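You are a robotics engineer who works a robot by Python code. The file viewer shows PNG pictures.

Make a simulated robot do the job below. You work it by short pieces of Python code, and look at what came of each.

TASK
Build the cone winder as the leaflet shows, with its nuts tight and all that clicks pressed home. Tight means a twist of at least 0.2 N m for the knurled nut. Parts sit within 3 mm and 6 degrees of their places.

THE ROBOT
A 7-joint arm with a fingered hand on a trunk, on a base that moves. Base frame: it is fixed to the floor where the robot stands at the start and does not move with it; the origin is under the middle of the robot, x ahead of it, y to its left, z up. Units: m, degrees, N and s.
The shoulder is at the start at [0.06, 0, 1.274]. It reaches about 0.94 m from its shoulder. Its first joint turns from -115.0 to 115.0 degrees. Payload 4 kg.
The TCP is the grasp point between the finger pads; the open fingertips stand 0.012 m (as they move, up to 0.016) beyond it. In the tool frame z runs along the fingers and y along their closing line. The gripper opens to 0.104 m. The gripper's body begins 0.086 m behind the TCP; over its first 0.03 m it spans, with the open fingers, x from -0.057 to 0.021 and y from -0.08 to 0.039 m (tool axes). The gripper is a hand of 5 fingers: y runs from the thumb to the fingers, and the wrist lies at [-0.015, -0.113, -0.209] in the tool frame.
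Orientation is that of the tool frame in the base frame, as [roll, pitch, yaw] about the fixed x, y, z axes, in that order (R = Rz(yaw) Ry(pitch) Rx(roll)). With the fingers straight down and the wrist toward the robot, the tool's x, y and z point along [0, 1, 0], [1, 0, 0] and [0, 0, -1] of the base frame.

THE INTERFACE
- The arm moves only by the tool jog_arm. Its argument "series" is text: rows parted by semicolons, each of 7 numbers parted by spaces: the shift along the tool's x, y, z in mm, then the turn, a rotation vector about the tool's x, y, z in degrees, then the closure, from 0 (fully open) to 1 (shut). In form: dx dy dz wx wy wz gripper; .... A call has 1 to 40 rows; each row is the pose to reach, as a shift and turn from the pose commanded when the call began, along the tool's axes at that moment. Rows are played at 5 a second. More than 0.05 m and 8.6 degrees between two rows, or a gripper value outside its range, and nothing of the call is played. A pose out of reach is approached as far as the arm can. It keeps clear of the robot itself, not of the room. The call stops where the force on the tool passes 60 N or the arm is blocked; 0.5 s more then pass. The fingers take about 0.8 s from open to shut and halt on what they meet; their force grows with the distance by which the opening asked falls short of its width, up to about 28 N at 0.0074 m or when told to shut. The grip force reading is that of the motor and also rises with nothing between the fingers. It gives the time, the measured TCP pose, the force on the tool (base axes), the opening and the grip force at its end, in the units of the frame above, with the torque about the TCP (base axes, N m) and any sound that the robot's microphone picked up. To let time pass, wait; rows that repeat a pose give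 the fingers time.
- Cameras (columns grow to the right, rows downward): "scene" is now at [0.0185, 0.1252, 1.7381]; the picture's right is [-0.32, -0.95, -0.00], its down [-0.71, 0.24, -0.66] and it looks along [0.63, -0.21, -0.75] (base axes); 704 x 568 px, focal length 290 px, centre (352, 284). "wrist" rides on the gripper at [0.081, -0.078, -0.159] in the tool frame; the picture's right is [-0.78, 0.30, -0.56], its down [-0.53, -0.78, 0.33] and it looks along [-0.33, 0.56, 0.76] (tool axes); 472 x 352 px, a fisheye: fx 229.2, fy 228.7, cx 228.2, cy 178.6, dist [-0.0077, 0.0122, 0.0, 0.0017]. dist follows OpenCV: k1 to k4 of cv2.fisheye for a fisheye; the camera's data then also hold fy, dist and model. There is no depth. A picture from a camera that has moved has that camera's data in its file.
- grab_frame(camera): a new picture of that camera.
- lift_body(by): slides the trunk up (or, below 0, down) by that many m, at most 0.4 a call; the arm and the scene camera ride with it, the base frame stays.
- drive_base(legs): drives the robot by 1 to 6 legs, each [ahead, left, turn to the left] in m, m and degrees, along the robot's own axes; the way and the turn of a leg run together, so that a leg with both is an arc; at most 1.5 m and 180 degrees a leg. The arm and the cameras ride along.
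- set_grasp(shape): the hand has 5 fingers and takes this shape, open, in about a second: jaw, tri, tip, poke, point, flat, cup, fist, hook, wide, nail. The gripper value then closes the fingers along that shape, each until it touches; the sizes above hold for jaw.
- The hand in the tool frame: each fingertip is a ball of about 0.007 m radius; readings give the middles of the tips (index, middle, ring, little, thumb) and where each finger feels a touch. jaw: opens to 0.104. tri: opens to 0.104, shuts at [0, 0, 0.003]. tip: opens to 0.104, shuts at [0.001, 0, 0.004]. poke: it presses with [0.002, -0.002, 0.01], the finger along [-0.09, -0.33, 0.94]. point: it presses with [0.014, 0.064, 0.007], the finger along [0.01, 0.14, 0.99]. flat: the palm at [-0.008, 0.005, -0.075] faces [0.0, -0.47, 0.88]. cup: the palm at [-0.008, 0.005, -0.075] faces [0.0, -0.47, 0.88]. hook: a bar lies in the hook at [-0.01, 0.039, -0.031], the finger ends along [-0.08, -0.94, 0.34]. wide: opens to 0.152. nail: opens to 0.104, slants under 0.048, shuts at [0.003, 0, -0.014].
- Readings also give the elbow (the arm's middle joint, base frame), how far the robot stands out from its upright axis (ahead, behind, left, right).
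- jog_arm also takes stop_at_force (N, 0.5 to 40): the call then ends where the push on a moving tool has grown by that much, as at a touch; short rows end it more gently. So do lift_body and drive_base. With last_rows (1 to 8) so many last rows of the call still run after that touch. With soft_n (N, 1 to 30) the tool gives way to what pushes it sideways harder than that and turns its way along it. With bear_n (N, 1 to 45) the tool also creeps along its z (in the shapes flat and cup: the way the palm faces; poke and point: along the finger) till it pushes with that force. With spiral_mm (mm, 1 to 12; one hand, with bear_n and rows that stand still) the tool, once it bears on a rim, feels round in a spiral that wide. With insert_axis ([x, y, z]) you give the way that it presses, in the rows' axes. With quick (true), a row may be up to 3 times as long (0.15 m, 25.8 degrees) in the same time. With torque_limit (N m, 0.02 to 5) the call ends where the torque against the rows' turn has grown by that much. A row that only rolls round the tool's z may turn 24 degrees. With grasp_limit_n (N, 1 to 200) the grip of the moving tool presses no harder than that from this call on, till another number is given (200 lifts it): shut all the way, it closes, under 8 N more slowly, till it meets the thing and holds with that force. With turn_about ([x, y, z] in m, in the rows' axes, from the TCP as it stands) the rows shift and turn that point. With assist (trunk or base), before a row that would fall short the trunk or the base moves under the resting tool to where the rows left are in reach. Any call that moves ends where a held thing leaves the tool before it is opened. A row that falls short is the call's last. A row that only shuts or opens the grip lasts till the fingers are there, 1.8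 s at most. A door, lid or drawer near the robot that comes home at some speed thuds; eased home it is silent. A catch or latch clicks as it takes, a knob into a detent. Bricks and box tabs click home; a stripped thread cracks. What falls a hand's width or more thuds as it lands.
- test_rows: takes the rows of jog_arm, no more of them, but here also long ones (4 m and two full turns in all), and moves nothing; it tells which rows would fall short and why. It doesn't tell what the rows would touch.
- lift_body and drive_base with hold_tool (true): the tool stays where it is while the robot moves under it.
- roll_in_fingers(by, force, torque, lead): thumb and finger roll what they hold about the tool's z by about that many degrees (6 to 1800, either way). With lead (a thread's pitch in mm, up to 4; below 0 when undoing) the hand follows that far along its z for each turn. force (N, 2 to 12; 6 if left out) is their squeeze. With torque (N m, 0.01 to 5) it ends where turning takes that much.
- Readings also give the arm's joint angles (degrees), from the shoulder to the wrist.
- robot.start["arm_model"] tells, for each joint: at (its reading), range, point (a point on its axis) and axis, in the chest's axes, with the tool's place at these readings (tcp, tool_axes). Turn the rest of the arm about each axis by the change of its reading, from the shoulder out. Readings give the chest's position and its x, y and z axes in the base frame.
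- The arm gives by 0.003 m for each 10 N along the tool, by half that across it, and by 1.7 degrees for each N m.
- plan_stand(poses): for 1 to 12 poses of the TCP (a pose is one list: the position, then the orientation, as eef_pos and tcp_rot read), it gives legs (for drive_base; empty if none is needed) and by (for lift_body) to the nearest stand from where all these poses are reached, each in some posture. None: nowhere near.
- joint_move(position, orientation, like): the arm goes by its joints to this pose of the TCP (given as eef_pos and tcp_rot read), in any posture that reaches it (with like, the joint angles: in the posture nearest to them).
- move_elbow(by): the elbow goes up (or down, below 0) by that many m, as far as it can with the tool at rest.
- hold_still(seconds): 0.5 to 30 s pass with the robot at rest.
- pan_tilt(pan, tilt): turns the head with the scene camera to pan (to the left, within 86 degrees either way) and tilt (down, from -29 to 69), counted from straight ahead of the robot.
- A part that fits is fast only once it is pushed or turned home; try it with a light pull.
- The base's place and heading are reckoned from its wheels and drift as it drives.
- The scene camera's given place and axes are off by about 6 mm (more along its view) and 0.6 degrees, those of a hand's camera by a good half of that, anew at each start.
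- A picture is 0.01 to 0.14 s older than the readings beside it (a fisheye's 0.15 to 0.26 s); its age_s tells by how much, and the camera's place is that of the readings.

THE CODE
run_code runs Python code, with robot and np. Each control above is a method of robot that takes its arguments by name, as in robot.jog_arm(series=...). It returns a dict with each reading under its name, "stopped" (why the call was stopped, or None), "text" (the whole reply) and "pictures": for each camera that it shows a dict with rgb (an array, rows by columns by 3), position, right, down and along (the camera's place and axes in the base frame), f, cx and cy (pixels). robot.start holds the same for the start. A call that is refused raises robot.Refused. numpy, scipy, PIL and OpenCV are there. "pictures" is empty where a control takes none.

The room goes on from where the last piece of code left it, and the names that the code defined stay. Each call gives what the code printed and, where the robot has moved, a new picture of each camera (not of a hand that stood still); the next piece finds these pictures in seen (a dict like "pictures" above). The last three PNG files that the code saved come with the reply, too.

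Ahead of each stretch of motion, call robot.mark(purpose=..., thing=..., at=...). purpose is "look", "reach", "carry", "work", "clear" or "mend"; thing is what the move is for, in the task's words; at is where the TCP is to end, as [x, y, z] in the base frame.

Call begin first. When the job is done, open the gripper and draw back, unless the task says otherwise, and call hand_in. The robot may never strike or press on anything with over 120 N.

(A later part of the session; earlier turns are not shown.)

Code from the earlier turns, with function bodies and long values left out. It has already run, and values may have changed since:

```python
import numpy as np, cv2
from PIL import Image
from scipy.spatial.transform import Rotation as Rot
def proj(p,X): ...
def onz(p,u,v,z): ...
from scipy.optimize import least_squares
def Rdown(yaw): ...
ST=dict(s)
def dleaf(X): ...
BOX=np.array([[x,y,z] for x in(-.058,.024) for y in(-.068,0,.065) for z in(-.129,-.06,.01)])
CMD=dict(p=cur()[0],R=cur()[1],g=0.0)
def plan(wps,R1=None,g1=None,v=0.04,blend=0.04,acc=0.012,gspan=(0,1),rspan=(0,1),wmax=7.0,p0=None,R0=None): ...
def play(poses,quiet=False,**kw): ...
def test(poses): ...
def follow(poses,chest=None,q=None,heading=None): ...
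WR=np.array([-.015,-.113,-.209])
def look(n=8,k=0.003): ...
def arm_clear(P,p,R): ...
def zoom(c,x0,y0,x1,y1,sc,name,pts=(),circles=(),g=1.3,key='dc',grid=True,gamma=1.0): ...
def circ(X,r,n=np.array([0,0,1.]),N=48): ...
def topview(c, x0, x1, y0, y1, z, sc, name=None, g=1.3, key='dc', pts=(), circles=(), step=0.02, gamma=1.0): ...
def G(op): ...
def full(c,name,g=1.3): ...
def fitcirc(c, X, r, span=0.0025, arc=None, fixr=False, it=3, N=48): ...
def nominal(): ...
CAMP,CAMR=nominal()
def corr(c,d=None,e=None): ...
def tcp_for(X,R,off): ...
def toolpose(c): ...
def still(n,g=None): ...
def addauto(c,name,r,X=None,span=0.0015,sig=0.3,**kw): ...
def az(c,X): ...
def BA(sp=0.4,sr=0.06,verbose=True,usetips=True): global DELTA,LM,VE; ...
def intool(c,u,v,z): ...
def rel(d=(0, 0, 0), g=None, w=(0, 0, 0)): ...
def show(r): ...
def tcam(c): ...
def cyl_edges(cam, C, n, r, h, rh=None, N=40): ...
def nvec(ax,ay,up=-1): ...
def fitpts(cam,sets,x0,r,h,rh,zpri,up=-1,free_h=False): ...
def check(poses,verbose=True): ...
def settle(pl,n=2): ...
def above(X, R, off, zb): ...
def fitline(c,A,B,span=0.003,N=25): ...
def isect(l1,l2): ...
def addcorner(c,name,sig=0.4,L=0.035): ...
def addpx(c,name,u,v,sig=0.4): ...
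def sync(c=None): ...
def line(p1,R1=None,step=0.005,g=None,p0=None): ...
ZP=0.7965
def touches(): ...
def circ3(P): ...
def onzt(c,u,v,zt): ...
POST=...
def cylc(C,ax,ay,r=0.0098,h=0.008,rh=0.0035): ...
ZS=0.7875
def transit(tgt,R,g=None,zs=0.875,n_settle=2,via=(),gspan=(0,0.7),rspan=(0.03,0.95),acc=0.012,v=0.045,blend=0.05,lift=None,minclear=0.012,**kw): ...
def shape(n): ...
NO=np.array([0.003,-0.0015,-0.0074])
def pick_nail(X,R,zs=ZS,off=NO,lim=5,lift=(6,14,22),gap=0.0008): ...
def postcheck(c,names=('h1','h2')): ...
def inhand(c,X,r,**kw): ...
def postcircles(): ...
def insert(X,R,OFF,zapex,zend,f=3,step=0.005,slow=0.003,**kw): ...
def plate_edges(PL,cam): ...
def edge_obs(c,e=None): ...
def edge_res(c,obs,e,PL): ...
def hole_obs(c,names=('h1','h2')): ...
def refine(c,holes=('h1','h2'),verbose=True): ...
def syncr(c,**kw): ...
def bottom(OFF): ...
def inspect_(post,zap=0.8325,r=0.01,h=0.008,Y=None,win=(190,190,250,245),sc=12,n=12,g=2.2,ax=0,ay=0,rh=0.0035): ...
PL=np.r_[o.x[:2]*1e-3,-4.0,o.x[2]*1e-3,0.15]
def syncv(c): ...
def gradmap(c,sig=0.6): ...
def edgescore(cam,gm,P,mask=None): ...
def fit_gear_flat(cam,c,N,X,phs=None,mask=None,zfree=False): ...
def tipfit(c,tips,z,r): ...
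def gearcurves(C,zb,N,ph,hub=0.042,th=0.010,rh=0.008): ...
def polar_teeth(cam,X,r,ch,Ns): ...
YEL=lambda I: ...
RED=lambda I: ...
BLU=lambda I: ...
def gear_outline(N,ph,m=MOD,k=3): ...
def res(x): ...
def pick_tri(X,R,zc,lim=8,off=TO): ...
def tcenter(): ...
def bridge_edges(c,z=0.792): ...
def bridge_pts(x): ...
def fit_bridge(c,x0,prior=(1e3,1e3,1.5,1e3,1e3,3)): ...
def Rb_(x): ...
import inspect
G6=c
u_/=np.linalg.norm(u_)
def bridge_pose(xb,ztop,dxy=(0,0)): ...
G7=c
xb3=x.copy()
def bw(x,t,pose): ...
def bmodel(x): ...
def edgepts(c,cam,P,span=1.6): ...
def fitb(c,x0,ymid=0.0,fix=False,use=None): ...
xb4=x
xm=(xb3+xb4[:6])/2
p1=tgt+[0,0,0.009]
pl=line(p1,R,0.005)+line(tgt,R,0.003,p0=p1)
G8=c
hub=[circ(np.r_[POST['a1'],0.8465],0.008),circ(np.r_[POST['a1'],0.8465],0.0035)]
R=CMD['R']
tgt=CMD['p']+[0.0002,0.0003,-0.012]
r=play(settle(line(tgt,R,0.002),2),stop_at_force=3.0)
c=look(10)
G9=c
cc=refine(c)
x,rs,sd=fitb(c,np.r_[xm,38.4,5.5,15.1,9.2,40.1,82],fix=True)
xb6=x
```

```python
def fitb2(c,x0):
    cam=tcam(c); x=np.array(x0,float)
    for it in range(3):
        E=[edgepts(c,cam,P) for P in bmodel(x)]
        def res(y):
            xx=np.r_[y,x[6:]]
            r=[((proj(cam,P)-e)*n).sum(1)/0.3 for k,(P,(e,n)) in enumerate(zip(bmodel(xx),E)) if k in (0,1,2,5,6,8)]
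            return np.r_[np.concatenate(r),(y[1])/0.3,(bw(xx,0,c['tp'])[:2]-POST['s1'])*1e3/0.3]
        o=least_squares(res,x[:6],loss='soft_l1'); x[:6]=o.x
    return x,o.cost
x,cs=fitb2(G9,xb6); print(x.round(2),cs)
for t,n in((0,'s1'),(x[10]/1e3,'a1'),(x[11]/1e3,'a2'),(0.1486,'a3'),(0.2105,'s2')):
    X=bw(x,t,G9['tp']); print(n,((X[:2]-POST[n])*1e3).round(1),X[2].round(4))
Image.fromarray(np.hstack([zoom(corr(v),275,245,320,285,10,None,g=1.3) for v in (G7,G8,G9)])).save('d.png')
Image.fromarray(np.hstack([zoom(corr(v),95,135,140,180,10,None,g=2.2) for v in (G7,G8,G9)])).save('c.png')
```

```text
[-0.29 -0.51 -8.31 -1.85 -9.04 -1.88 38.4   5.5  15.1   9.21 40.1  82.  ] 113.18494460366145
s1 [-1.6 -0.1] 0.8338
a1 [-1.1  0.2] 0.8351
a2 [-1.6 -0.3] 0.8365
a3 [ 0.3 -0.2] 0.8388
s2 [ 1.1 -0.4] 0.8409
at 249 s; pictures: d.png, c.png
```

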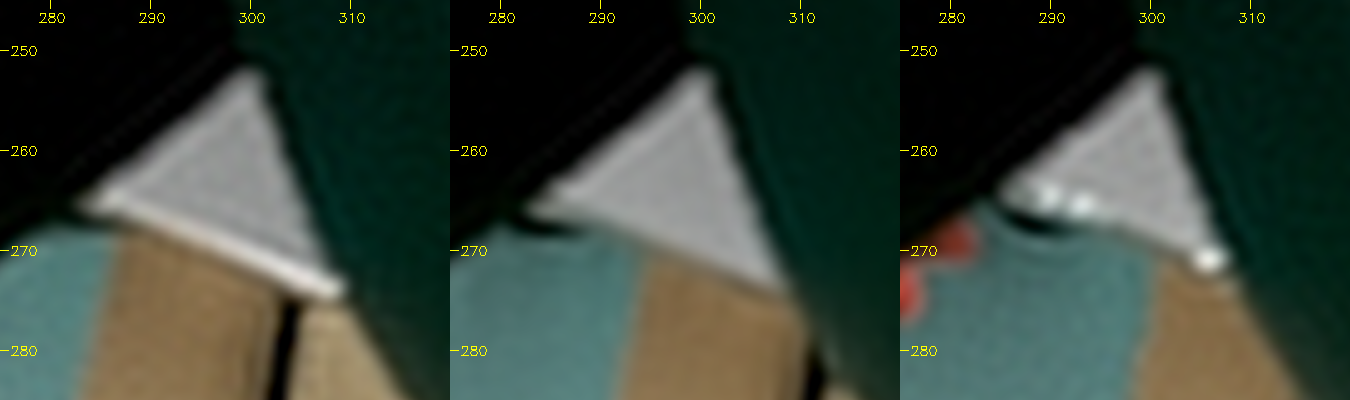

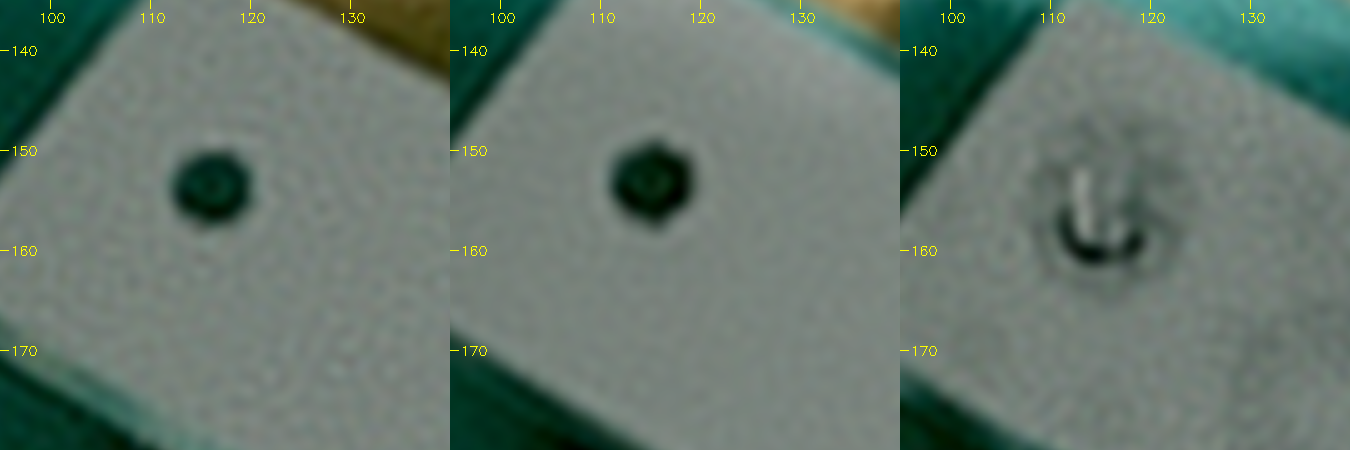

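```python
nn=np.array([-u_[1],u_[0]])  # toward +x (far side)
print(nn)
def lat(c,k,x,zs):
    cam=tcam(c); cc=corr(c,None,c['e']); e,n=edgepts(c,cam,bmodel(x)[k]); out=[]
    for z in zs:
        P=np.array([onz(cc,u,v,z) for u,v in e]); t=(P[:,:2]-POST['s1'])@u_; l=(P[:,:2]-POST['s1'])@nn
        out.append((z,(t[[0,-1]]*1e3).round(1),(np.polyval(np.polyfit(t,l,1),t[[0,-1]])*1e3).round(2)))
    return out
for o in lat(G9,8,x,(0.833,0.836,0.839)): print('right near bottom',o)
for o in lat(G9,2,x,(0.824,0.828,0.832)): print('left near bottom',o)
for o in lat(G9,0,x,(0.829,0.833,0.837)): print('left far top',o)
cc=corr(G9,None,G9['e'])
for z in (0.829,0.831,0.833): print(z,((onz(cc,115.0,157.3,z)[:2]-POST['s1'])*1e3).round(1))
print(proj(cc,np.r_[POST['a1'],0.8465]))
```

```text
[ 0.9973 -0.0738]
right near bottom (0.833, array([189.9, 216.4]), array([-15.82, -18.12]))
right near bottom (0.836, array([187.3, 213.4]), array([-16.93, -19.19]))
right near bottom (0.839, array([184.8, 210.4]), array([-18.04, -20.26]))
left near bottom (0.824, array([-11.5,  93.6]), array([-18.96, -17.87]))
left near bottom (0.828, array([-10.3,  92.5]), array([-20.29, -19.23]))
left near bottom (0.832, array([-9. , 91.4]), array([-21.62, -20.59]))
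left far top (0.829, array([-12.5, 100.6]), array([20.26, 23.8 ]))
left far top (0.833, array([-11.2,  99.3]), array([17.98, 21.44]))
left far top (0.837, array([-9.9, 98. ]), array([15.71, 19.08]))
0.829 [1.1 1.1]
0.831 [0.2 0.6]
0.833 [-0.8  0.2]
[161.1108 173.7189]
at 249 s; pictures: none, as the robot has not moved
```

```python
R=CMD['R']; tgt=CMD['p']+[0,0,-0.014]
r=play(settle(line(tgt,R,0.002),2),stop_at_force=3.5); show(r)
c=look(10); G10=c; cc=refine(c); cam=tcam(c); print(c['tp'][0])
Image.fromarray(zoom(cc,80,120,330,290,5.5,None,circles=postcircles(),g=2,gamma=0.8)).save('d.png')
```

```text
{'stopped': "stopped in row 10: the force on the tool changed by as much as was asked; the commanded pose now lies on the row's line, as far along as the tool got", 'clock': 251.6, 'eef_pos': [0.8519, 0.1309, 0.8172], 'tcp_rot': [-179.3, -7.5, 84.8], 'contact_force': [0.9, -0.1, 0.9], 'torque': [0.0, -0.03, -0.01], 'opening': 0.0328, 'gripper_force': 5.9}
mean force: [0.14, -0.26, 1.78]
fingertips: [[0.0018, 0.023, -0.014], [-0.009, -0.0022, -0.058], [-0.025, -0.0037, -0.0657], [-0.037, -0.0058, -0.0708], [0.0021, -0.0246, -0.0153]]
touch: [[-0.0017, 0.0195, -0.0086], -, -, -, [-0.0022, -0.0188, -0.007]]
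joint angles: [-23.6, 73.1, -10.8, 64.0, 8.7, 7.2, 19.8]
stopped in row 10: the force on the tool changed by as much as was asked; the commanded pose now lies on the row's line, as far along as the tool got
refine [22 43 17 14] 2 [ 1.37  1.69  1.14 -0.35  0.11  0.12] rms 0.39 tcp shift [1.2 0.8 1.4]
[0.8513 0.1324 0.8171]
at 252 s; pictures: scene, wrist, d.png
```

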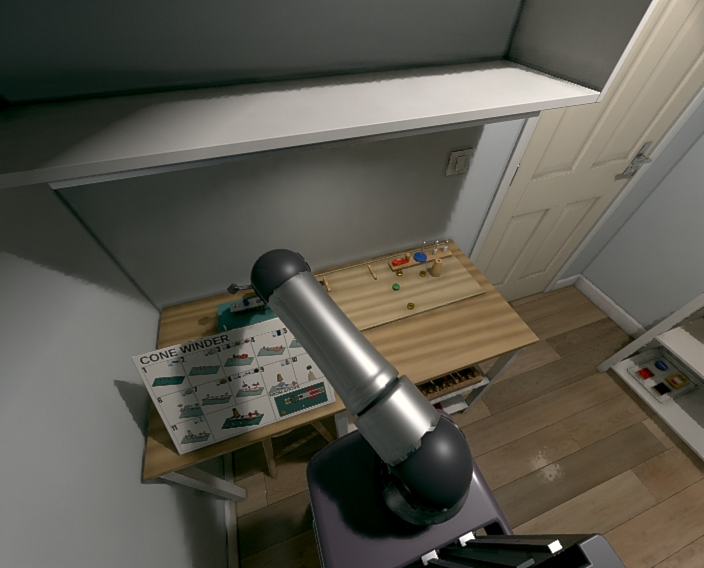

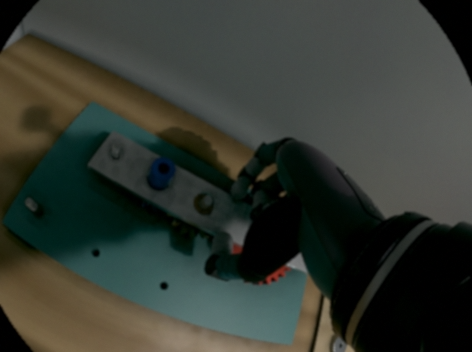

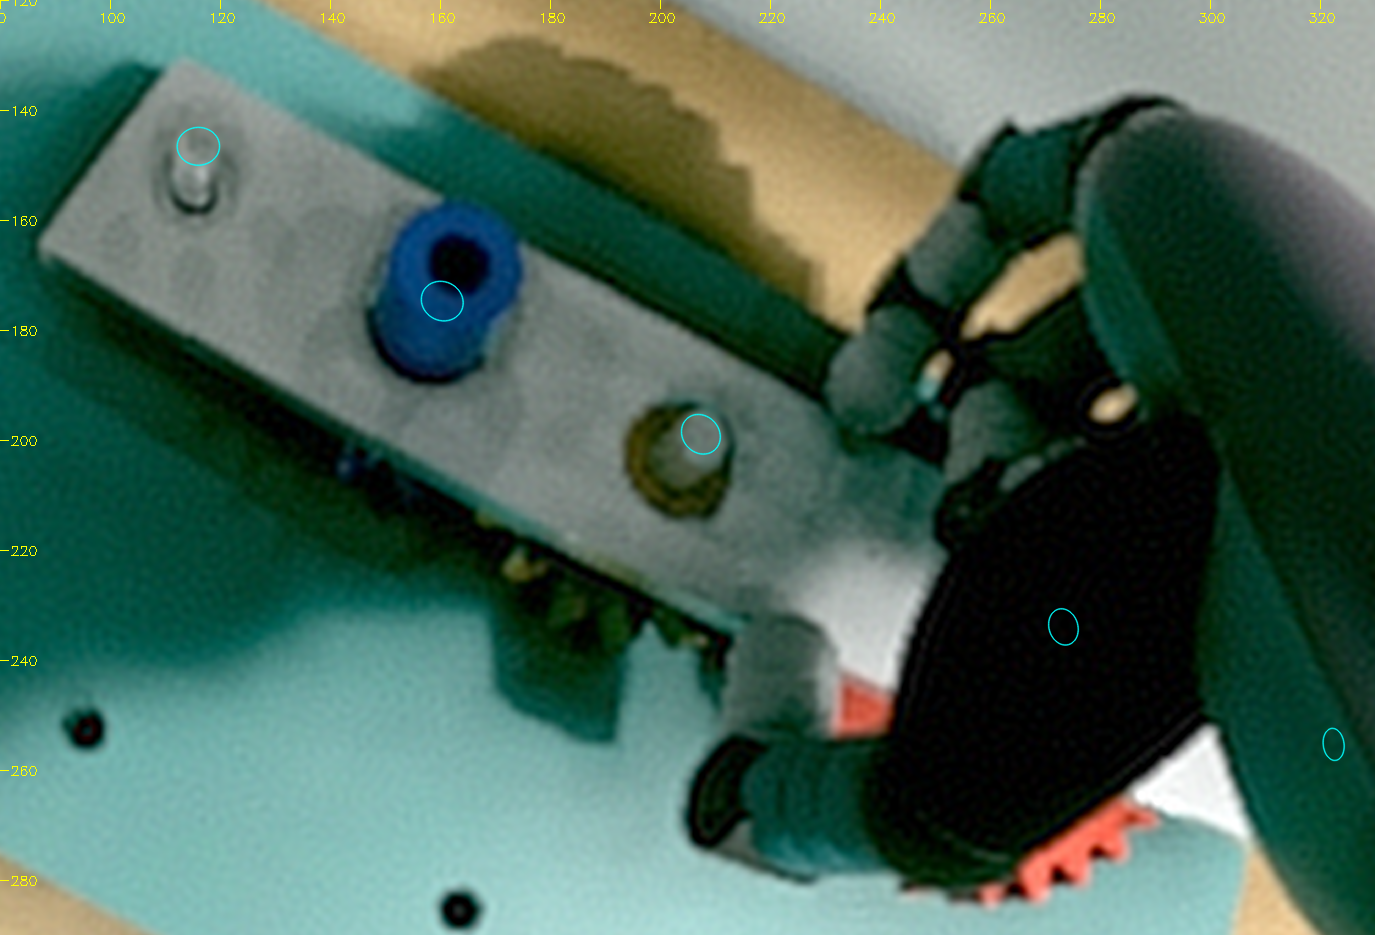

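```python
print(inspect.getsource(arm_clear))
cc=corr(G6)
for X in ([0.7923,-0.0663,0.7964],[0.7458,-0.0781,0.7964]):
    print(fitcirc(cc,X,0.0145))
topview(cc,0.69,0.92,-0.16,0.02,0.7955,5,'a.png',g=1.2)
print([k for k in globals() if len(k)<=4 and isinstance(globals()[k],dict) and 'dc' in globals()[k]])
```

```text
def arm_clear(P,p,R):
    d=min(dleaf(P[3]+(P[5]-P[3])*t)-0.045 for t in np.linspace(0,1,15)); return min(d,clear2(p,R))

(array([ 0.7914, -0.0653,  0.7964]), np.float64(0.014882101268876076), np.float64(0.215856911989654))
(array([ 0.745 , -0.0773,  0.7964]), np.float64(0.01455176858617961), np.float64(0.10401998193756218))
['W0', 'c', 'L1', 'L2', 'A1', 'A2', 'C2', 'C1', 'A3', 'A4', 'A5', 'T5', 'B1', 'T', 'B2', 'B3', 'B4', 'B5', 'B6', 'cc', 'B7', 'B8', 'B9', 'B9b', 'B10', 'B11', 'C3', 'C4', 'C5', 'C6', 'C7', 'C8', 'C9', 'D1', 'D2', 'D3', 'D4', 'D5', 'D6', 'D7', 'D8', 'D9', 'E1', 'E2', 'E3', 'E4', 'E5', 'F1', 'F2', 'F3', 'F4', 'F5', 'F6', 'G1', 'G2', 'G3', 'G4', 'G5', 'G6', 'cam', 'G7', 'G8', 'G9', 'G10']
at 252 s; pictures: a.png
```

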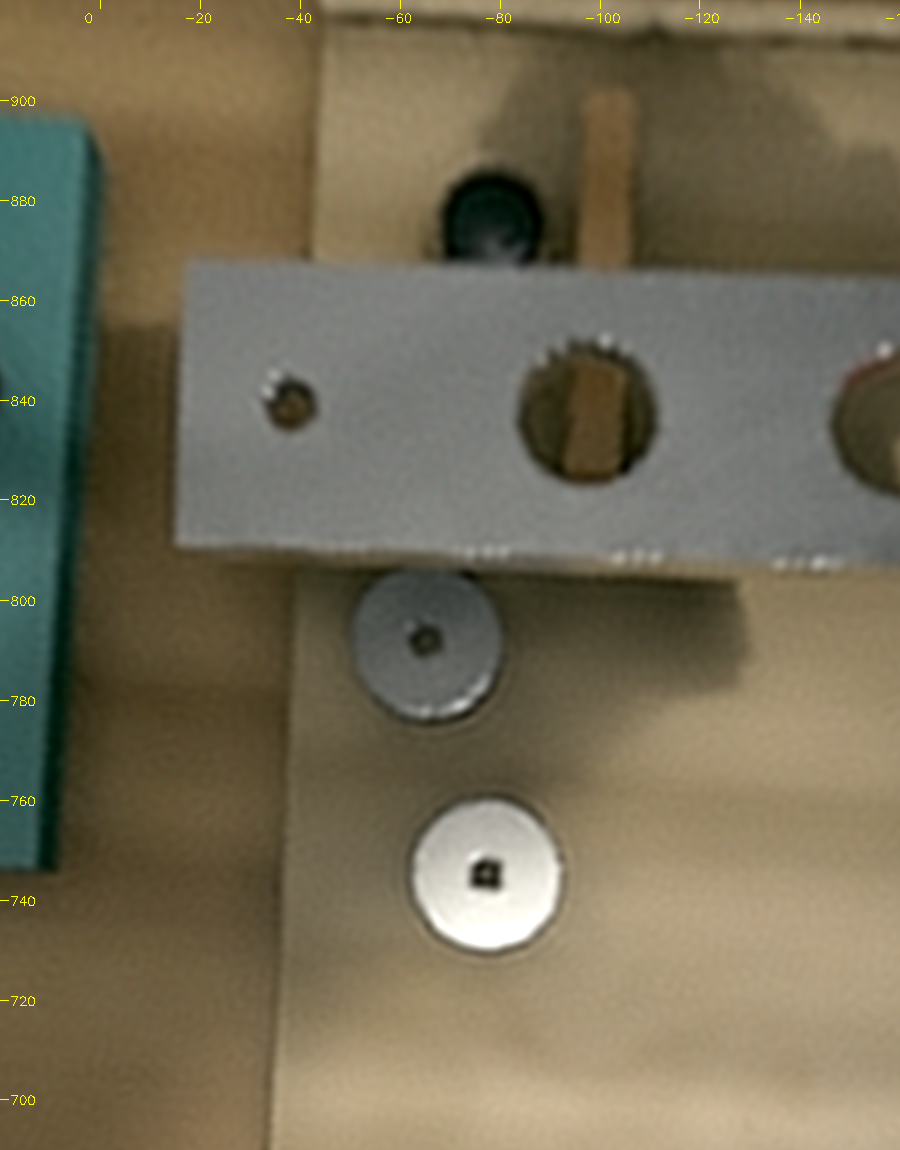

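```python
cc=corr(G7,None,G7['e'])
cs=[]
for X in ([0.7914,-0.0653],[0.745,-0.0773]): cs+=[circ(np.r_[X,0.7955],0.0148),circ(np.r_[X,ZS],0.0148)]
Image.fromarray(np.hstack([zoom(cc,295,290,335,352,14,None,g=1.3),zoom(cc,295,290,335,352,14,None,g=1.3,circles=cs)])).save('a.png')
R70=Rdown(70)
for X in ([0.7914,-0.0653,0.79],[0.745,-0.0773,0.79],[0.7942,0.2826,0.79]):
    pl=plan([CMD['p']+[0,0,0.04],np.array(X)+[0,0,0.06],X],R70); print(check(pl),test(pl).split('\n')[0])
```

```text
rows 14 leaflet clear 0.045 ik err 0.0001 q [ 32.  92.  57.  53. -28.  49. -82.]
(np.float64(0.044831827663973506), np.float64(6.812729718774533e-05)) every row is in reach
rows 14 leaflet clear 0.045 ik err 0.0001 q [ 40.  90.  57.  66. -32.  44. -79.]
(np.float64(0.04523483055464404), np.float64(7.737732839670591e-05)) every row is in reach
rows 14 leaflet clear 0.016 ik err 0.0000 q [ -7.  91.  47.  43. -21.  33. -56.]
(np.float64(0.015580797773936193), np.float64(2.261478128625732e-05)) every row is in reach
at 252 s; pictures: scene, wrist, a.png
```

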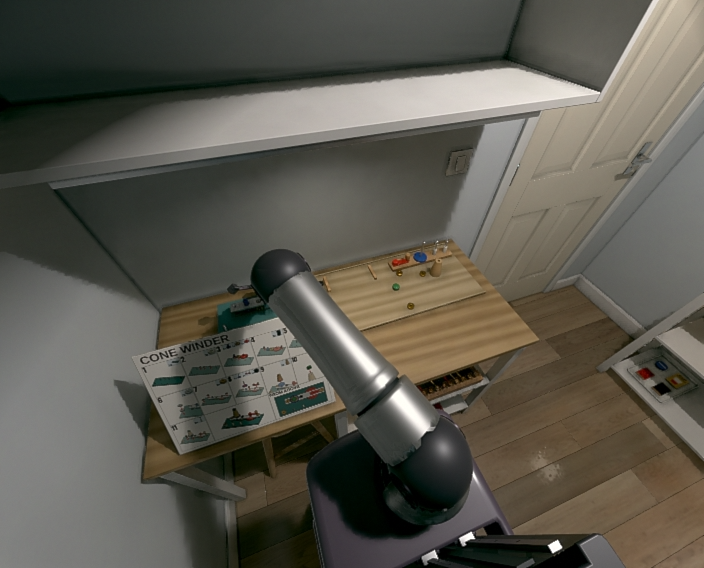

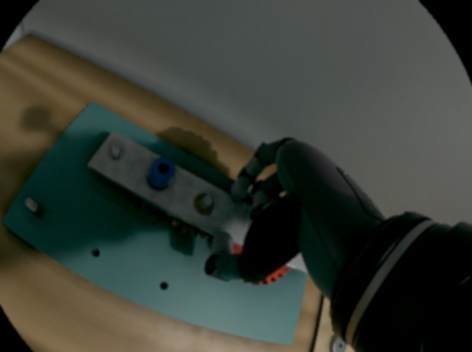

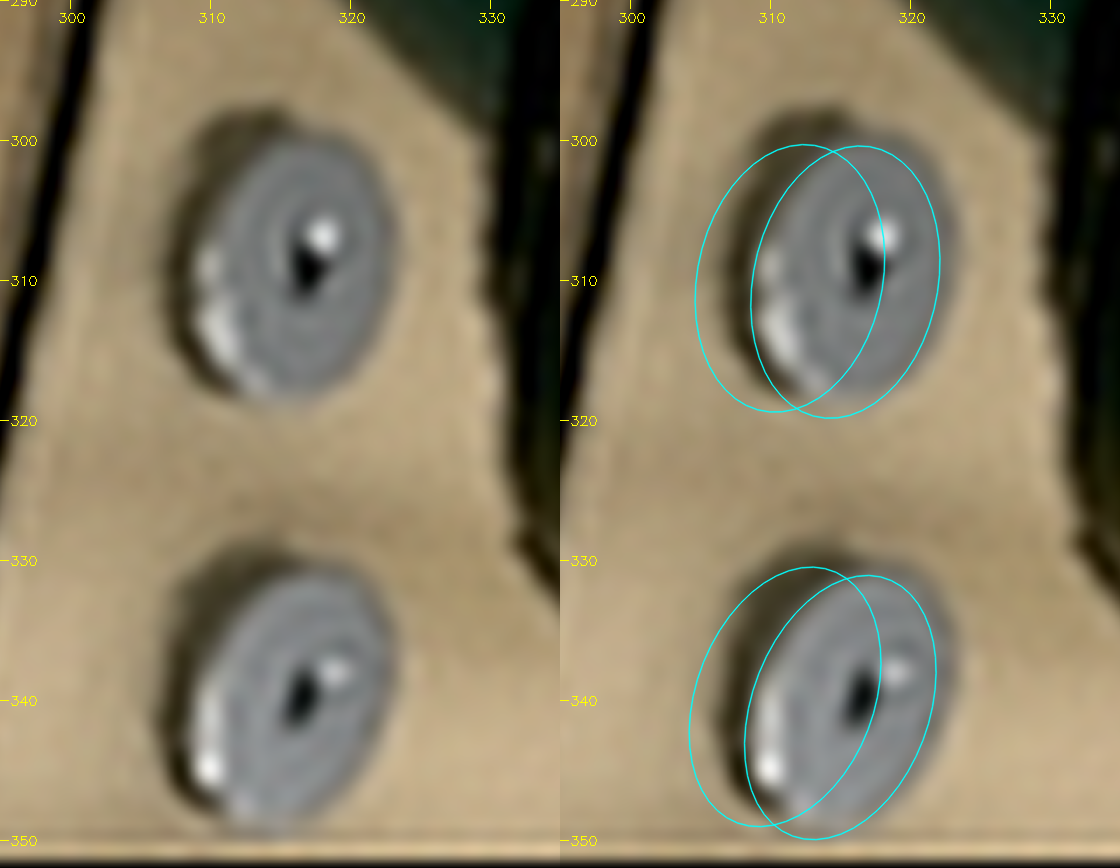

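```python
for yaw in (35,45,55,65,75,85):
    R=Rdown(yaw); X=np.array([0.7942,0.2826,0.795])
    pl=plan([CMD['p']+[0,0,0.06],[0.79,-0.05,0.87],X+[0,0,0.07],X],R,rspan=(0.1,0.5)); o=follow(pl); q,e,P=o[-1]; p=X
    d=[arm_clear(P_,p_,R_) for (q_,e_,P_),(p_,R_,g_) in zip(o,pl)]
    print(yaw,'min %.3f end %.3f'%(min(d),d[-1]),'box %.3f wr %.3f cam %.3f'%(dleaf(p+BOX@R.T).min(),dleaf(p+R@WR)-.05,dleaf(p+R@CAMP)-.035),np.degrees(q).round())
```

```text
35 min 0.009 end 0.009 box 0.159 wr 0.061 cam 0.070 [-22.  77.  13.  59. -13.   8.  -6.]
45 min 0.018 end 0.018 box 0.163 wr 0.075 cam 0.070 [-14.  81.  26.  57. -21.  13. -18.]
55 min 0.021 end 0.021 box 0.169 wr 0.092 cam 0.072 [ -8.  85.  38.  53. -26.  20. -32.]
65 min 0.019 end 0.019 box 0.177 wr 0.110 cam 0.077 [ -6.  90.  47.  47. -28.  29. -47.]
75 min 0.013 end 0.013 box 0.186 wr 0.129 cam 0.085 [ -6.  93.  54.  40. -28.  39. -60.]
85 min 0.004 end 0.004 box 0.196 wr 0.148 cam 0.095 [ -9.  97.  58.  30. -27.  50. -72.]
at 252 s; pictures: none, as the robot has not moved
```

```python
R60=Rdown(60); SW1=np.array([0.7916,-0.0655]); SW2=np.array([0.7452,-0.0775])
robot.mark(purpose='clear',thing='bridge',at=[0.851,0.132,0.865])
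p0=CMD['p'].copy()
r=play(still(1,G(0.042))+[(p0+[0,0,0.004],CMD['R'],G(0.042)),(p0+[0,0,0.016],CMD['R'],G(0.042))],grasp_limit_n=6); print(r.get('touch'))
tgt=above(SW1,R60,NO,ZS+0.026)
robot.mark(purpose='reach',thing='steel disc',at=[float(v) for v in above(SW1,R60,NO,ZS)])
r=transit(tgt,R60,G(0.039),zs=0.872,rspan=(0.15,0.85))
c=look(10); H1=c; cc=refine(c); print(c['tp'][0])
print(fitcirc(cc,np.r_[SW1,ZS+0.006],0.0148),fitcirc(cc,np.r_[SW2,ZS+0.006],0.0148))
full(c,'a.png')
```

```text
{'stopped': None, 'clock': 253.4, 'eef_pos': [0.8522, 0.132, 0.8338], 'tcp_rot': [-179.3, -7.5, 84.8], 'contact_force': [-0.5, 0.4, -0.8], 'torque': [-0.03, 0.01, 0.0], 'opening': 0.0414, 'gripper_force': 0.0}
None
rows 17 leaflet clear 0.052 ik err 0.0001 q [ 34.  88.  54.  60. -26.  40. -72.]
{'stopped': None, 'clock': 257.8, 'eef_pos': [0.7952, -0.0659, 0.8061], 'tcp_rot': [179.9, -0.2, 149.8], 'contact_force': [-0.3, -0.8, 0.4], 'torque': [0.01, 0.0, 0.03], 'opening': 0.0405, 'gripper_force': 0.0}
[33.6, 87.3, 52.8, 60.0, -25.1, 39.3, -72.1]
refine [ 2  0 11  0] 1 [-0.67 -0.45  0.16  0.   -0.07  0.  ] rms 0.46 tcp shift [-0.5 -0.4  0.3]
[ 0.7937 -0.0659  0.8062]
(array([ 0.7941, -0.0664,  0.7935]), np.float64(0.0156517051380289), np.float64(0.2891296016687927)) (array([ 0.7459, -0.0789,  0.7935]), np.float64(0.014660089150944028), np.float64(0.12302861658397743))
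at 258 s; pictures: scene, wrist, a.png
```

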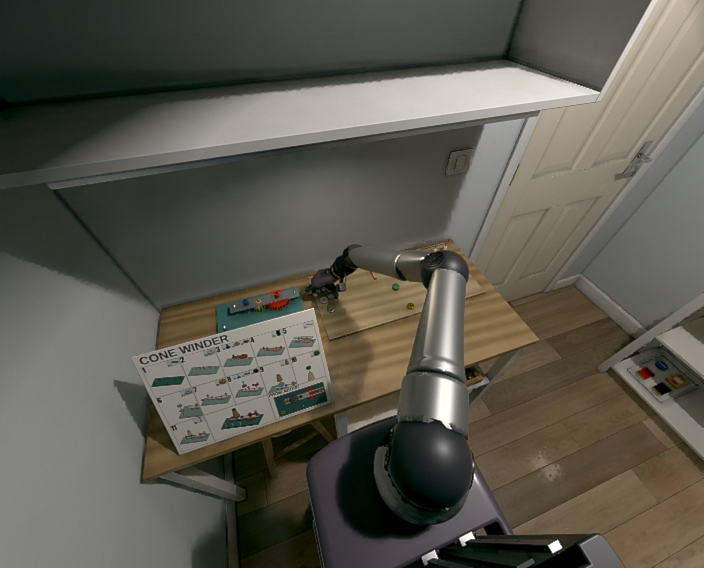

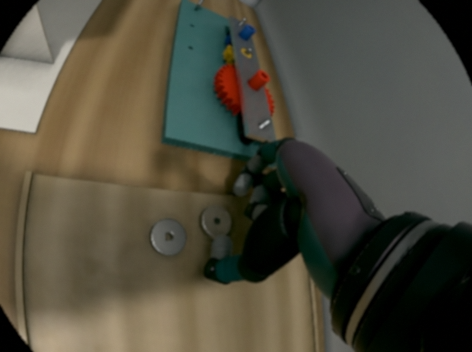

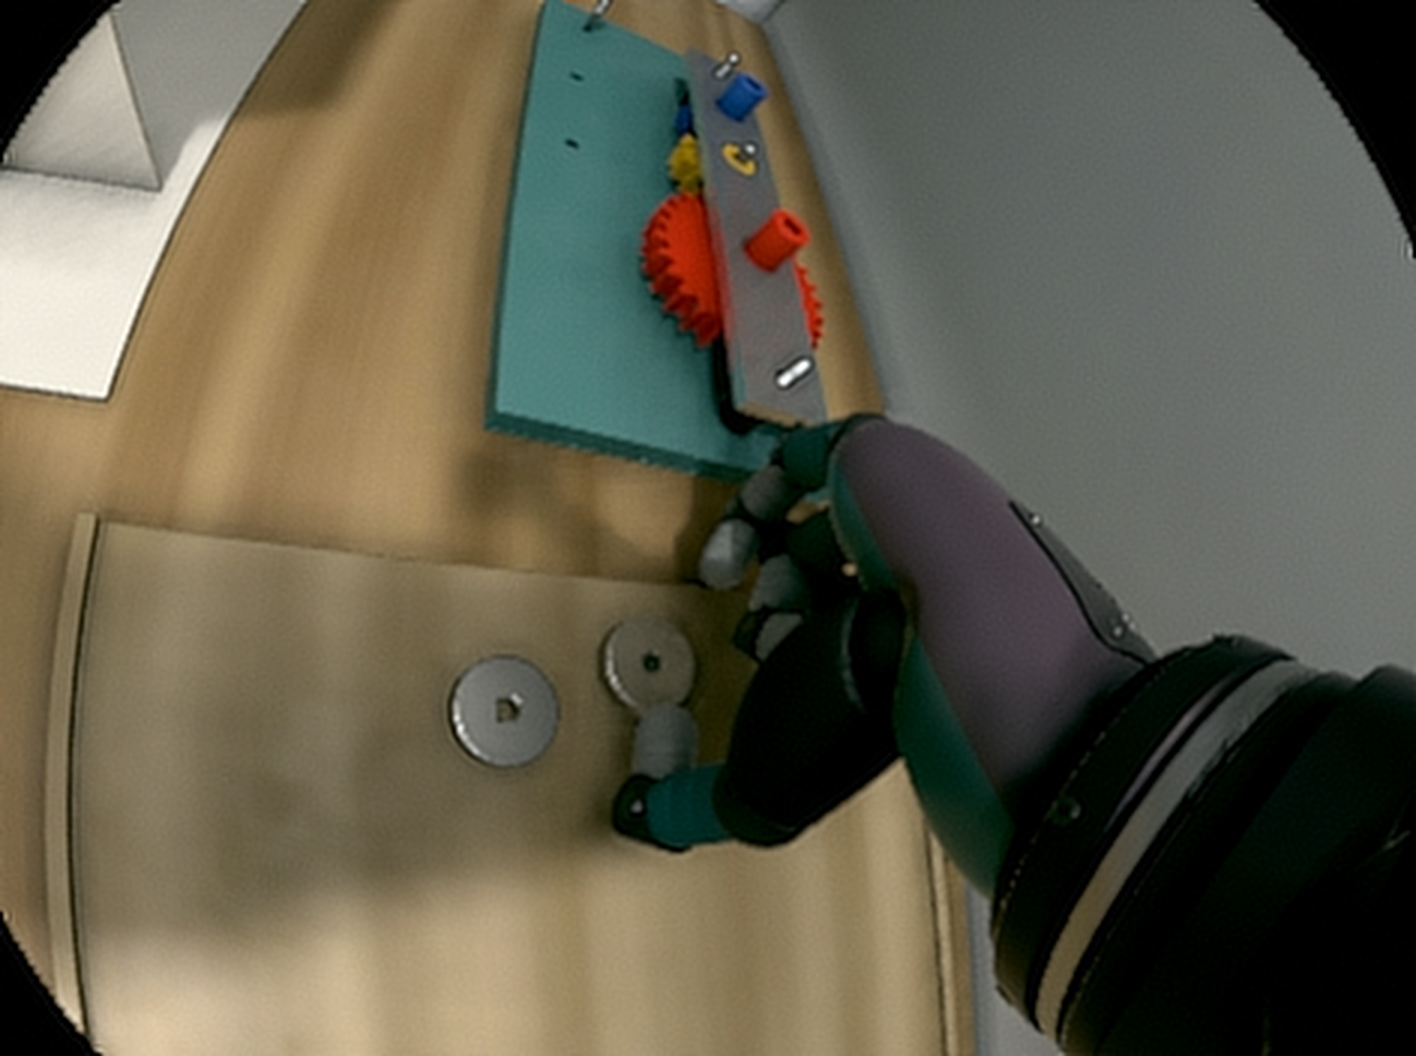

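```python
cc=corr(H1)
res_=[]
for z in (0.7935,0.7955):
    X1,r1,e1=fitcirc(cc,np.r_[0.7935,-0.0664,z],0.0147,arc=(-90,110),fixr=True); X2,r2,e2=fitcirc(cc,np.r_[0.7455,-0.0789,z],0.0147,arc=(-90,110),fixr=True); print(z,X1,e1,X2,e2)
cs=[circ(X1,0.0147),circ(X1-[0,0,.008],0.0147),circ(X2,0.0147),circ(X2-[0,0,.008],0.0147),circ(X1,0.0033),circ(X2,0.0033)]
Image.fromarray(np.vstack([zoom(cc,140,200,245,262,11,None,g=1.8),zoom(cc,140,200,245,262,11,None,g=1.8,circles=cs)])).save('a.png')
p,R=toolpose(H1); print(R.T@(X1-p), ST['fingertips'])
```

```text
0.7935 [ 0.7955 -0.066   0.7935] 0.21020841411872207 [ 0.7463 -0.0783  0.7935] 0.11305796574957018
0.7955 [ 0.7941 -0.0664  0.7955] 0.20845608754638859 [ 0.7454 -0.0784  0.7955] 0.1620901545564925
[-0.0003 -0.0009  0.0104] [[0.0013, 0.0269, -0.0136], [-0.009, -0.004, -0.0465], [-0.0256, -0.0073, -0.0566], [-0.0354, -0.0094, -0.0621], [0.0004, -0.0278, -0.0151]]
at 258 s; pictures: a.png
```

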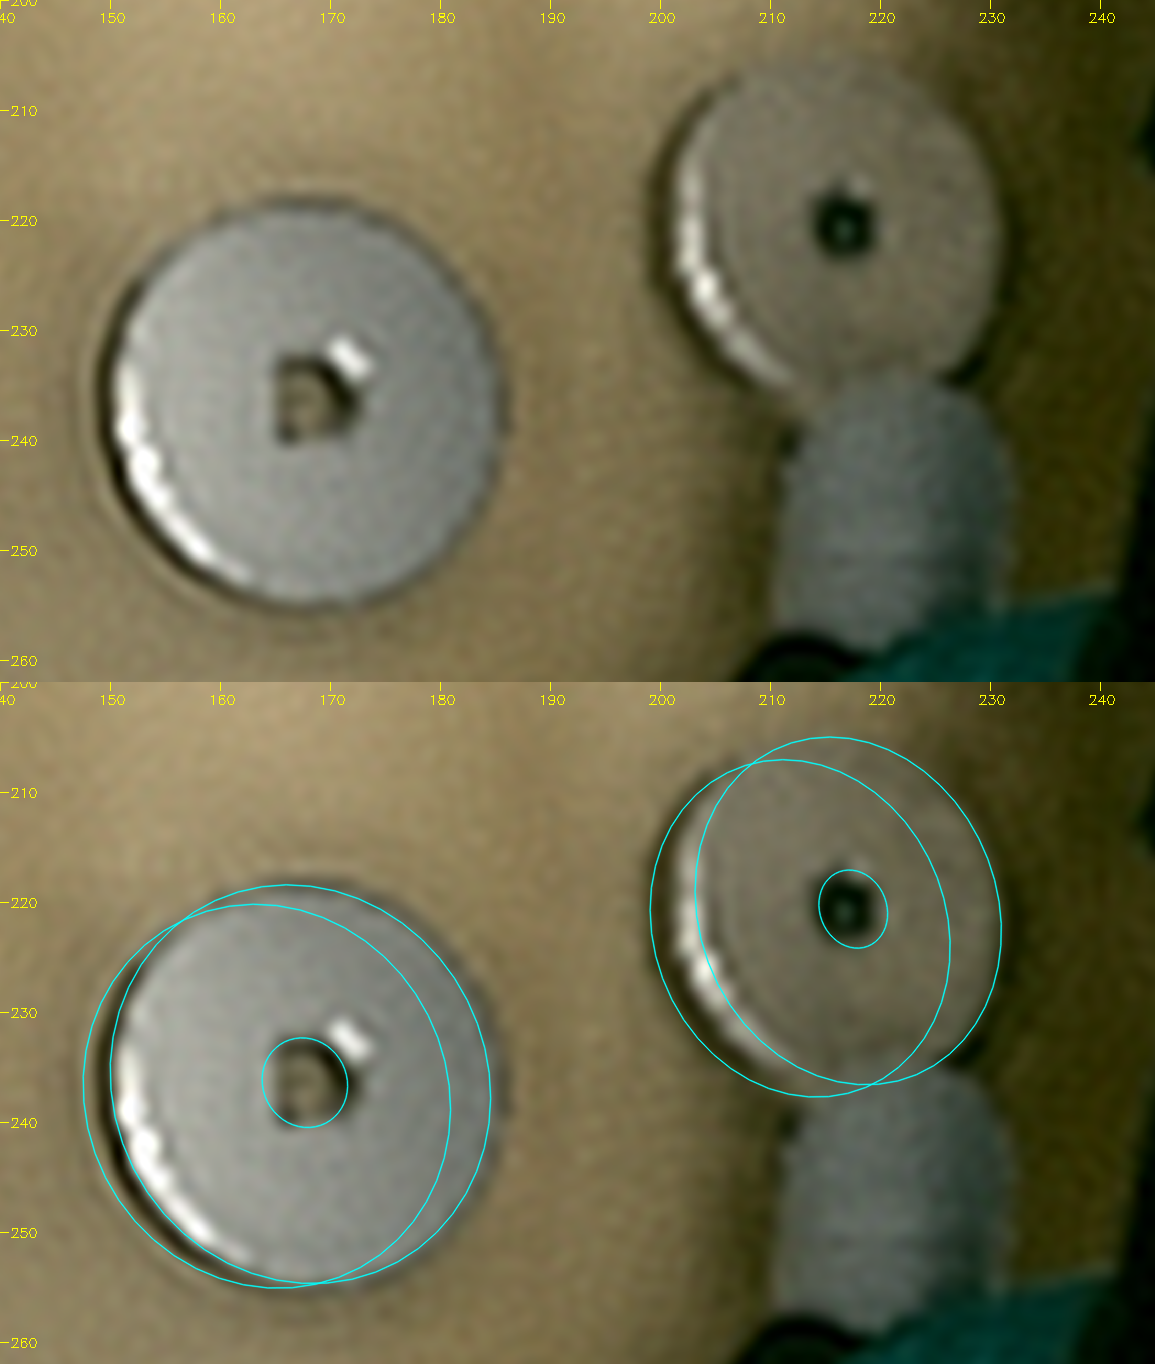

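```python
sync(H1); SW1=np.array([0.7938,-0.0664]); SW2=np.array([0.7460,-0.0786])
DO=np.array([0.0022,-0.001,-0.0074])
r=pick_nail(SW1,R60,ZS,DO,lim=6,lift=(6,14,24)); tcenter()
c=look(10); H2=c; cam=tcam(c)
Image.fromarray(zoom(cam,190,175,260,255,12,None,g=1.8)).save('a.png')
```

```text
[0.7978, -0.0657, 0.7812] [0.9, -0.6, -0.7] [[0.006, 0.0228, -0.0053], None, None, None, None] None
{'stopped': None, 'clock': 261.0, 'eef_pos': [0.7978, -0.0653, 0.7807], 'tcp_rot': [179.8, 0.3, 150.3], 'contact_force': [0.0, -1.0, 1.7], 'torque': [0.03, -0.01, 0.01], 'opening': 0.0242, 'gripper_force': 5.6}
mean force: [0.38, 0.3, 2.13]
fingertips: [[0.003, 0.0177, -0.0142], [-0.0095, -0.0037, -0.0522], [-0.0252, -0.0066, -0.0604], [-0.0368, -0.0081, -0.0653], [0.0036, -0.021, -0.0141]]
touch: [[0.0027, 0.0139, -0.0112], -, -, -, [0.0039, -0.0156, -0.0128]]
joint angles: [32.7, 90.6, 52.7, 57.2, -25.4, 38.9, -74.5]
{'stopped': None, 'clock': 262.1, 'eef_pos': [0.7974, -0.065, 0.8024], 'tcp_rot': [179.8, 0.3, 150.3], 'contact_force': [-0.2, 0.5, -0.9], 'torque': [0.0, -0.01, 0.0], 'opening': 0.0233, 'gripper_force': 5.9}
mean force: [0.13, -0.25, 0.19]
fingertips: [[0.0027, 0.0195, -0.0126], [-0.0087, -0.0026, -0.0586], [-0.0247, -0.0055, -0.0645], [-0.0367, -0.0055, -0.07], [0.0036, -0.021, -0.0141]]
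touch: [[0.0017, 0.0138, -0.0127], -, -, -, [0.0051, -0.0148, -0.0132]]
joint angles: [33.2, 87.7, 52.7, 59.4, -25.0, 39.3, -73.0]
touch mid [  3.4  -0.5 -13. ]
at 262 s; pictures: scene, wrist, a.png
```

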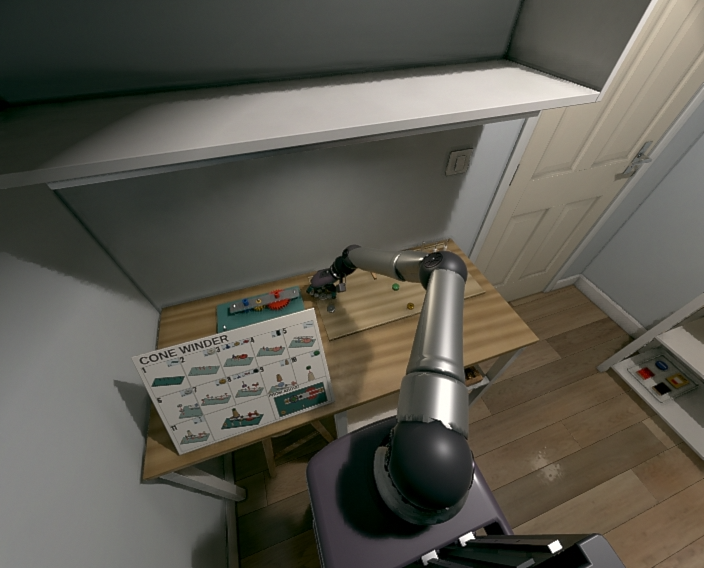

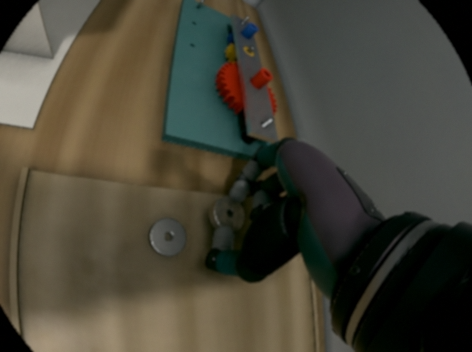

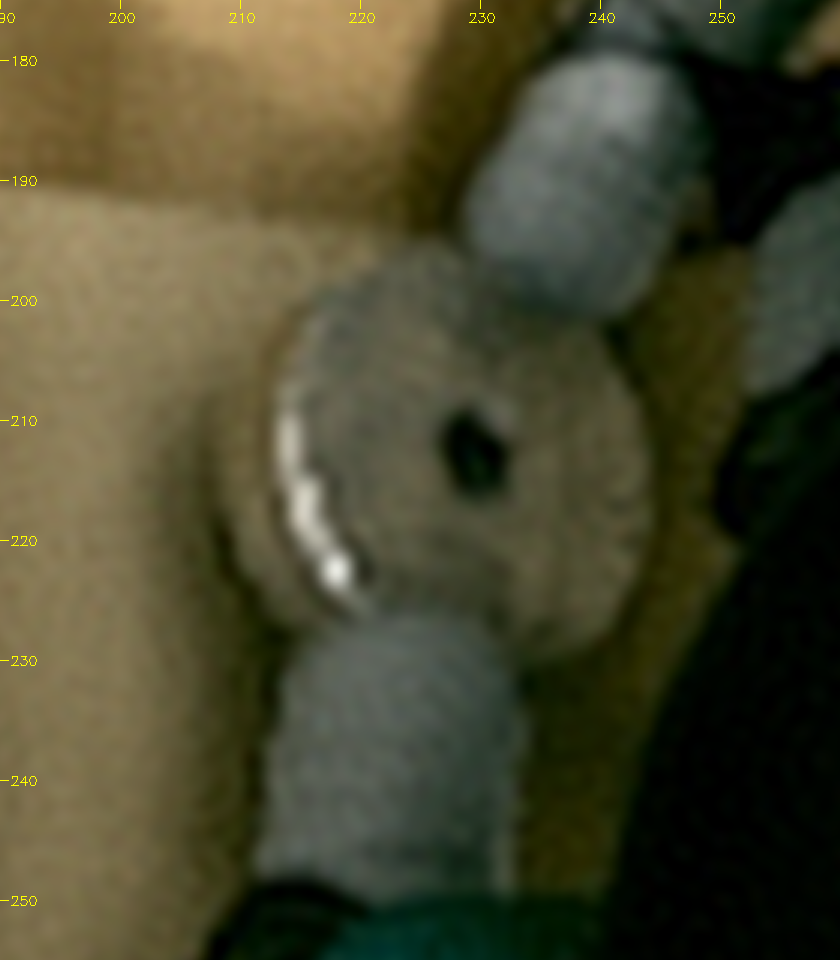

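```python
cam=tcam(H2)
print(onz(cam,229.7,212.4,-0.0154))
Y=onz(cam,229.7,212.4,-0.0154)*1e3
Image.fromarray(np.hstack([zoom(cam,200,185,255,240,12,None,g=2.2,circles=cylc(Y,ax,0,r=0.0147,h=0.008,rh=0.0033)) for ax in (0,10)])).save('a.png')
```

```text
[ 0.004  -0.0011 -0.0154]
at 262 s; pictures: a.png
```

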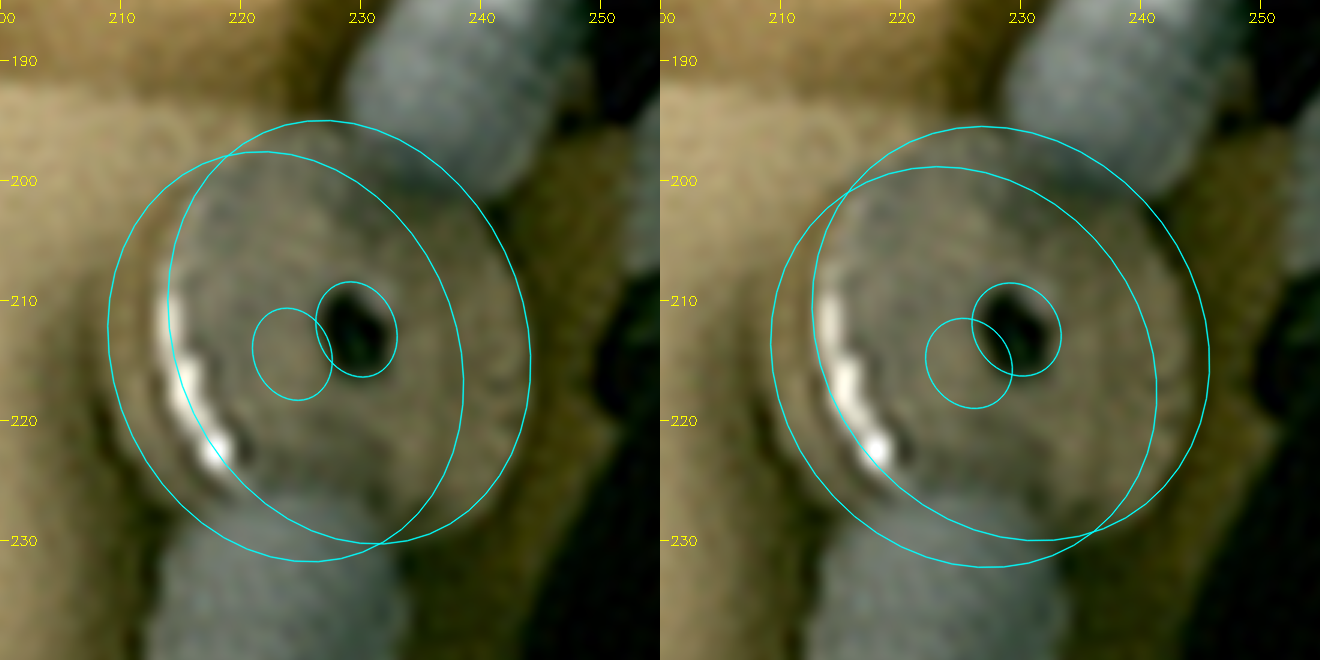

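```python
OFF=np.array([0.0034,-0.0006,-0.0074])
tgt=above(POST['s3'],R60,OFF,0.834)
robot.mark(purpose='carry',thing='steel disc',at=[float(v) for v in above(POST['s3'],R60,OFF,ZP+0.004)])
r=transit(tgt,R60,None,zs=0.855,blend=0.04); print(r['elbow'])
H3=inspect_('s3',zap=0.8225,r=0.0147,h=0.008,Y=Y,win=(185,185,255,255),sc=10); tcenter()
```

```text
rows 12 leaflet clear 0.042 ik err 0.0000 q [ -7.  83.  42.  52. -24.  26. -39.]
{'stopped': None, 'clock': 265.9, 'eef_pos': [0.7934, 0.2807, 0.8247], 'tcp_rot': [180.0, 0.2, 150.3], 'contact_force': [0.2, 0.1, -0.3], 'torque': [0.02, 0.02, 0.0], 'opening': 0.0233, 'gripper_force': 6.1}
[-6.9, 82.4, 40.4, 53.5, -22.0, 24.9, -40.6]
[0.5231, -0.0207, 1.2242]
numpy/_core/_methods.py:222: RuntimeWarning: Degrees of freedom <= 0 for slice
  ret = _var(a, axis=axis, dtype=dtype, out=out, ddof=ddof,
numpy/_core/_methods.py:180: RuntimeWarning: invalid value encountered in divide
  arrmean = um.true_divide(arrmean, div, out=arrmean,
numpy/_core/_methods.py:214: RuntimeWarning: invalid value encountered in scalar divide
  ret = ret.dtype.type(ret / rcount)
refine [0 0 0 0] 0 [0. 0. 0. 0. 0. 0.] rms nan tcp shift [0. 0. 0.]
post in tool [-0.9  2.3  1.5]
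touch mid [  4.5  -0.6 -13.2]
at 266 s; pictures: scene, wrist, a.png
```

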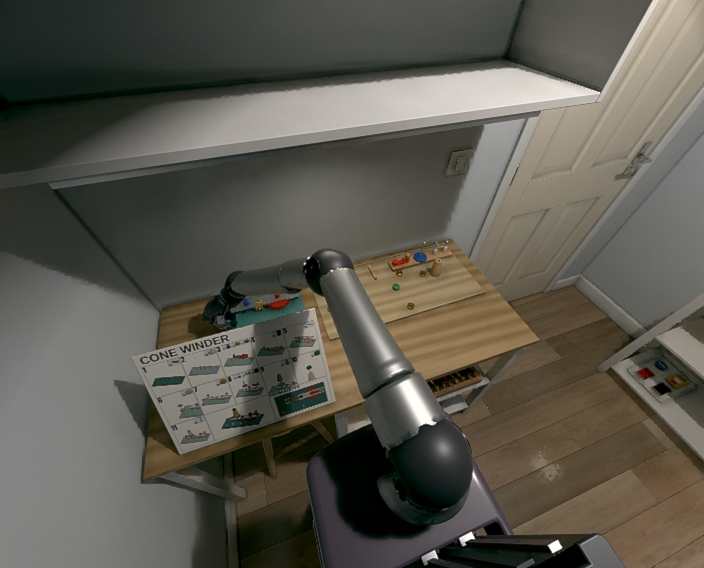

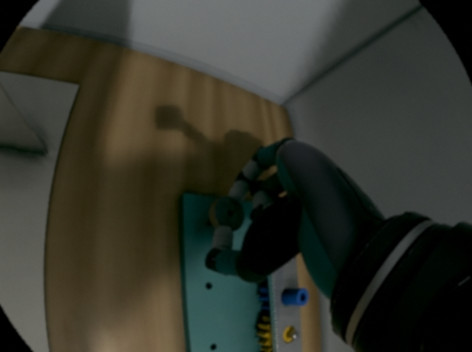

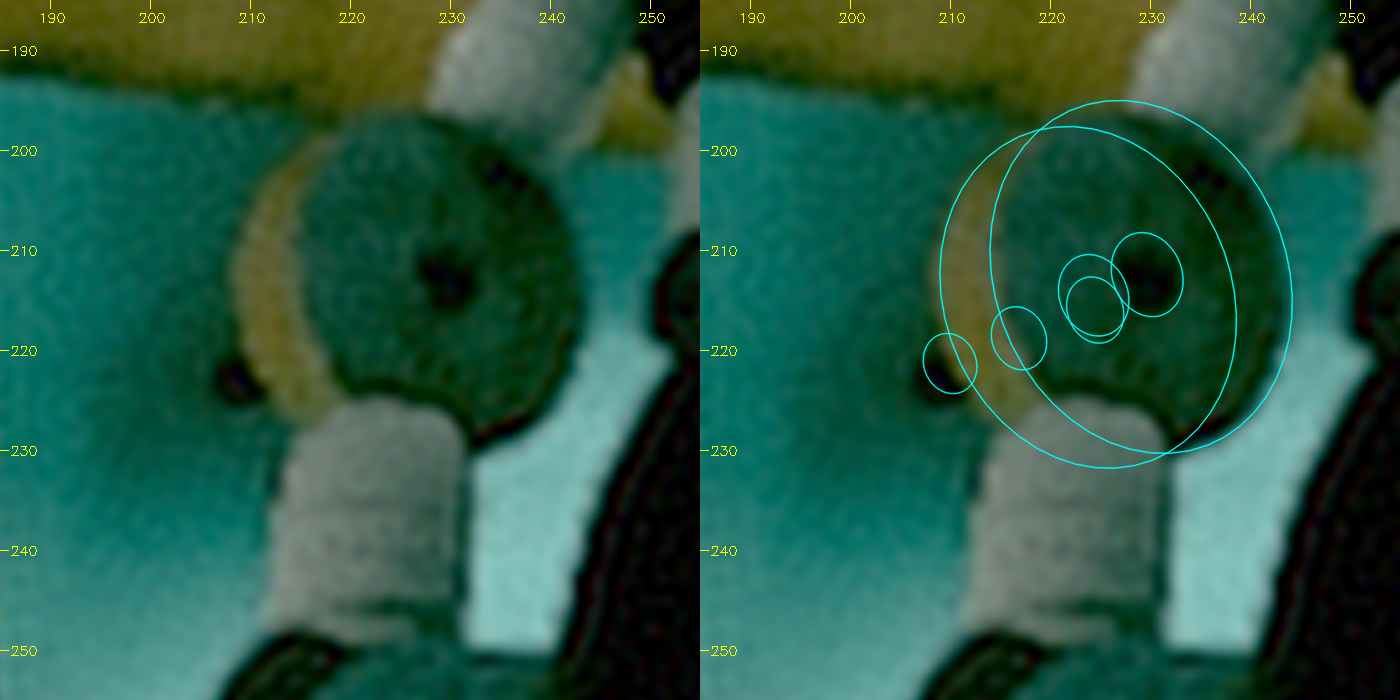

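```python
print(PL)
c=look(30); H3=c; full(c,'a.png',g=2.5)
```

```text
[ 0.8322  0.1562 -4.      0.2996  0.1489]
at 266 s; pictures: a.png
```

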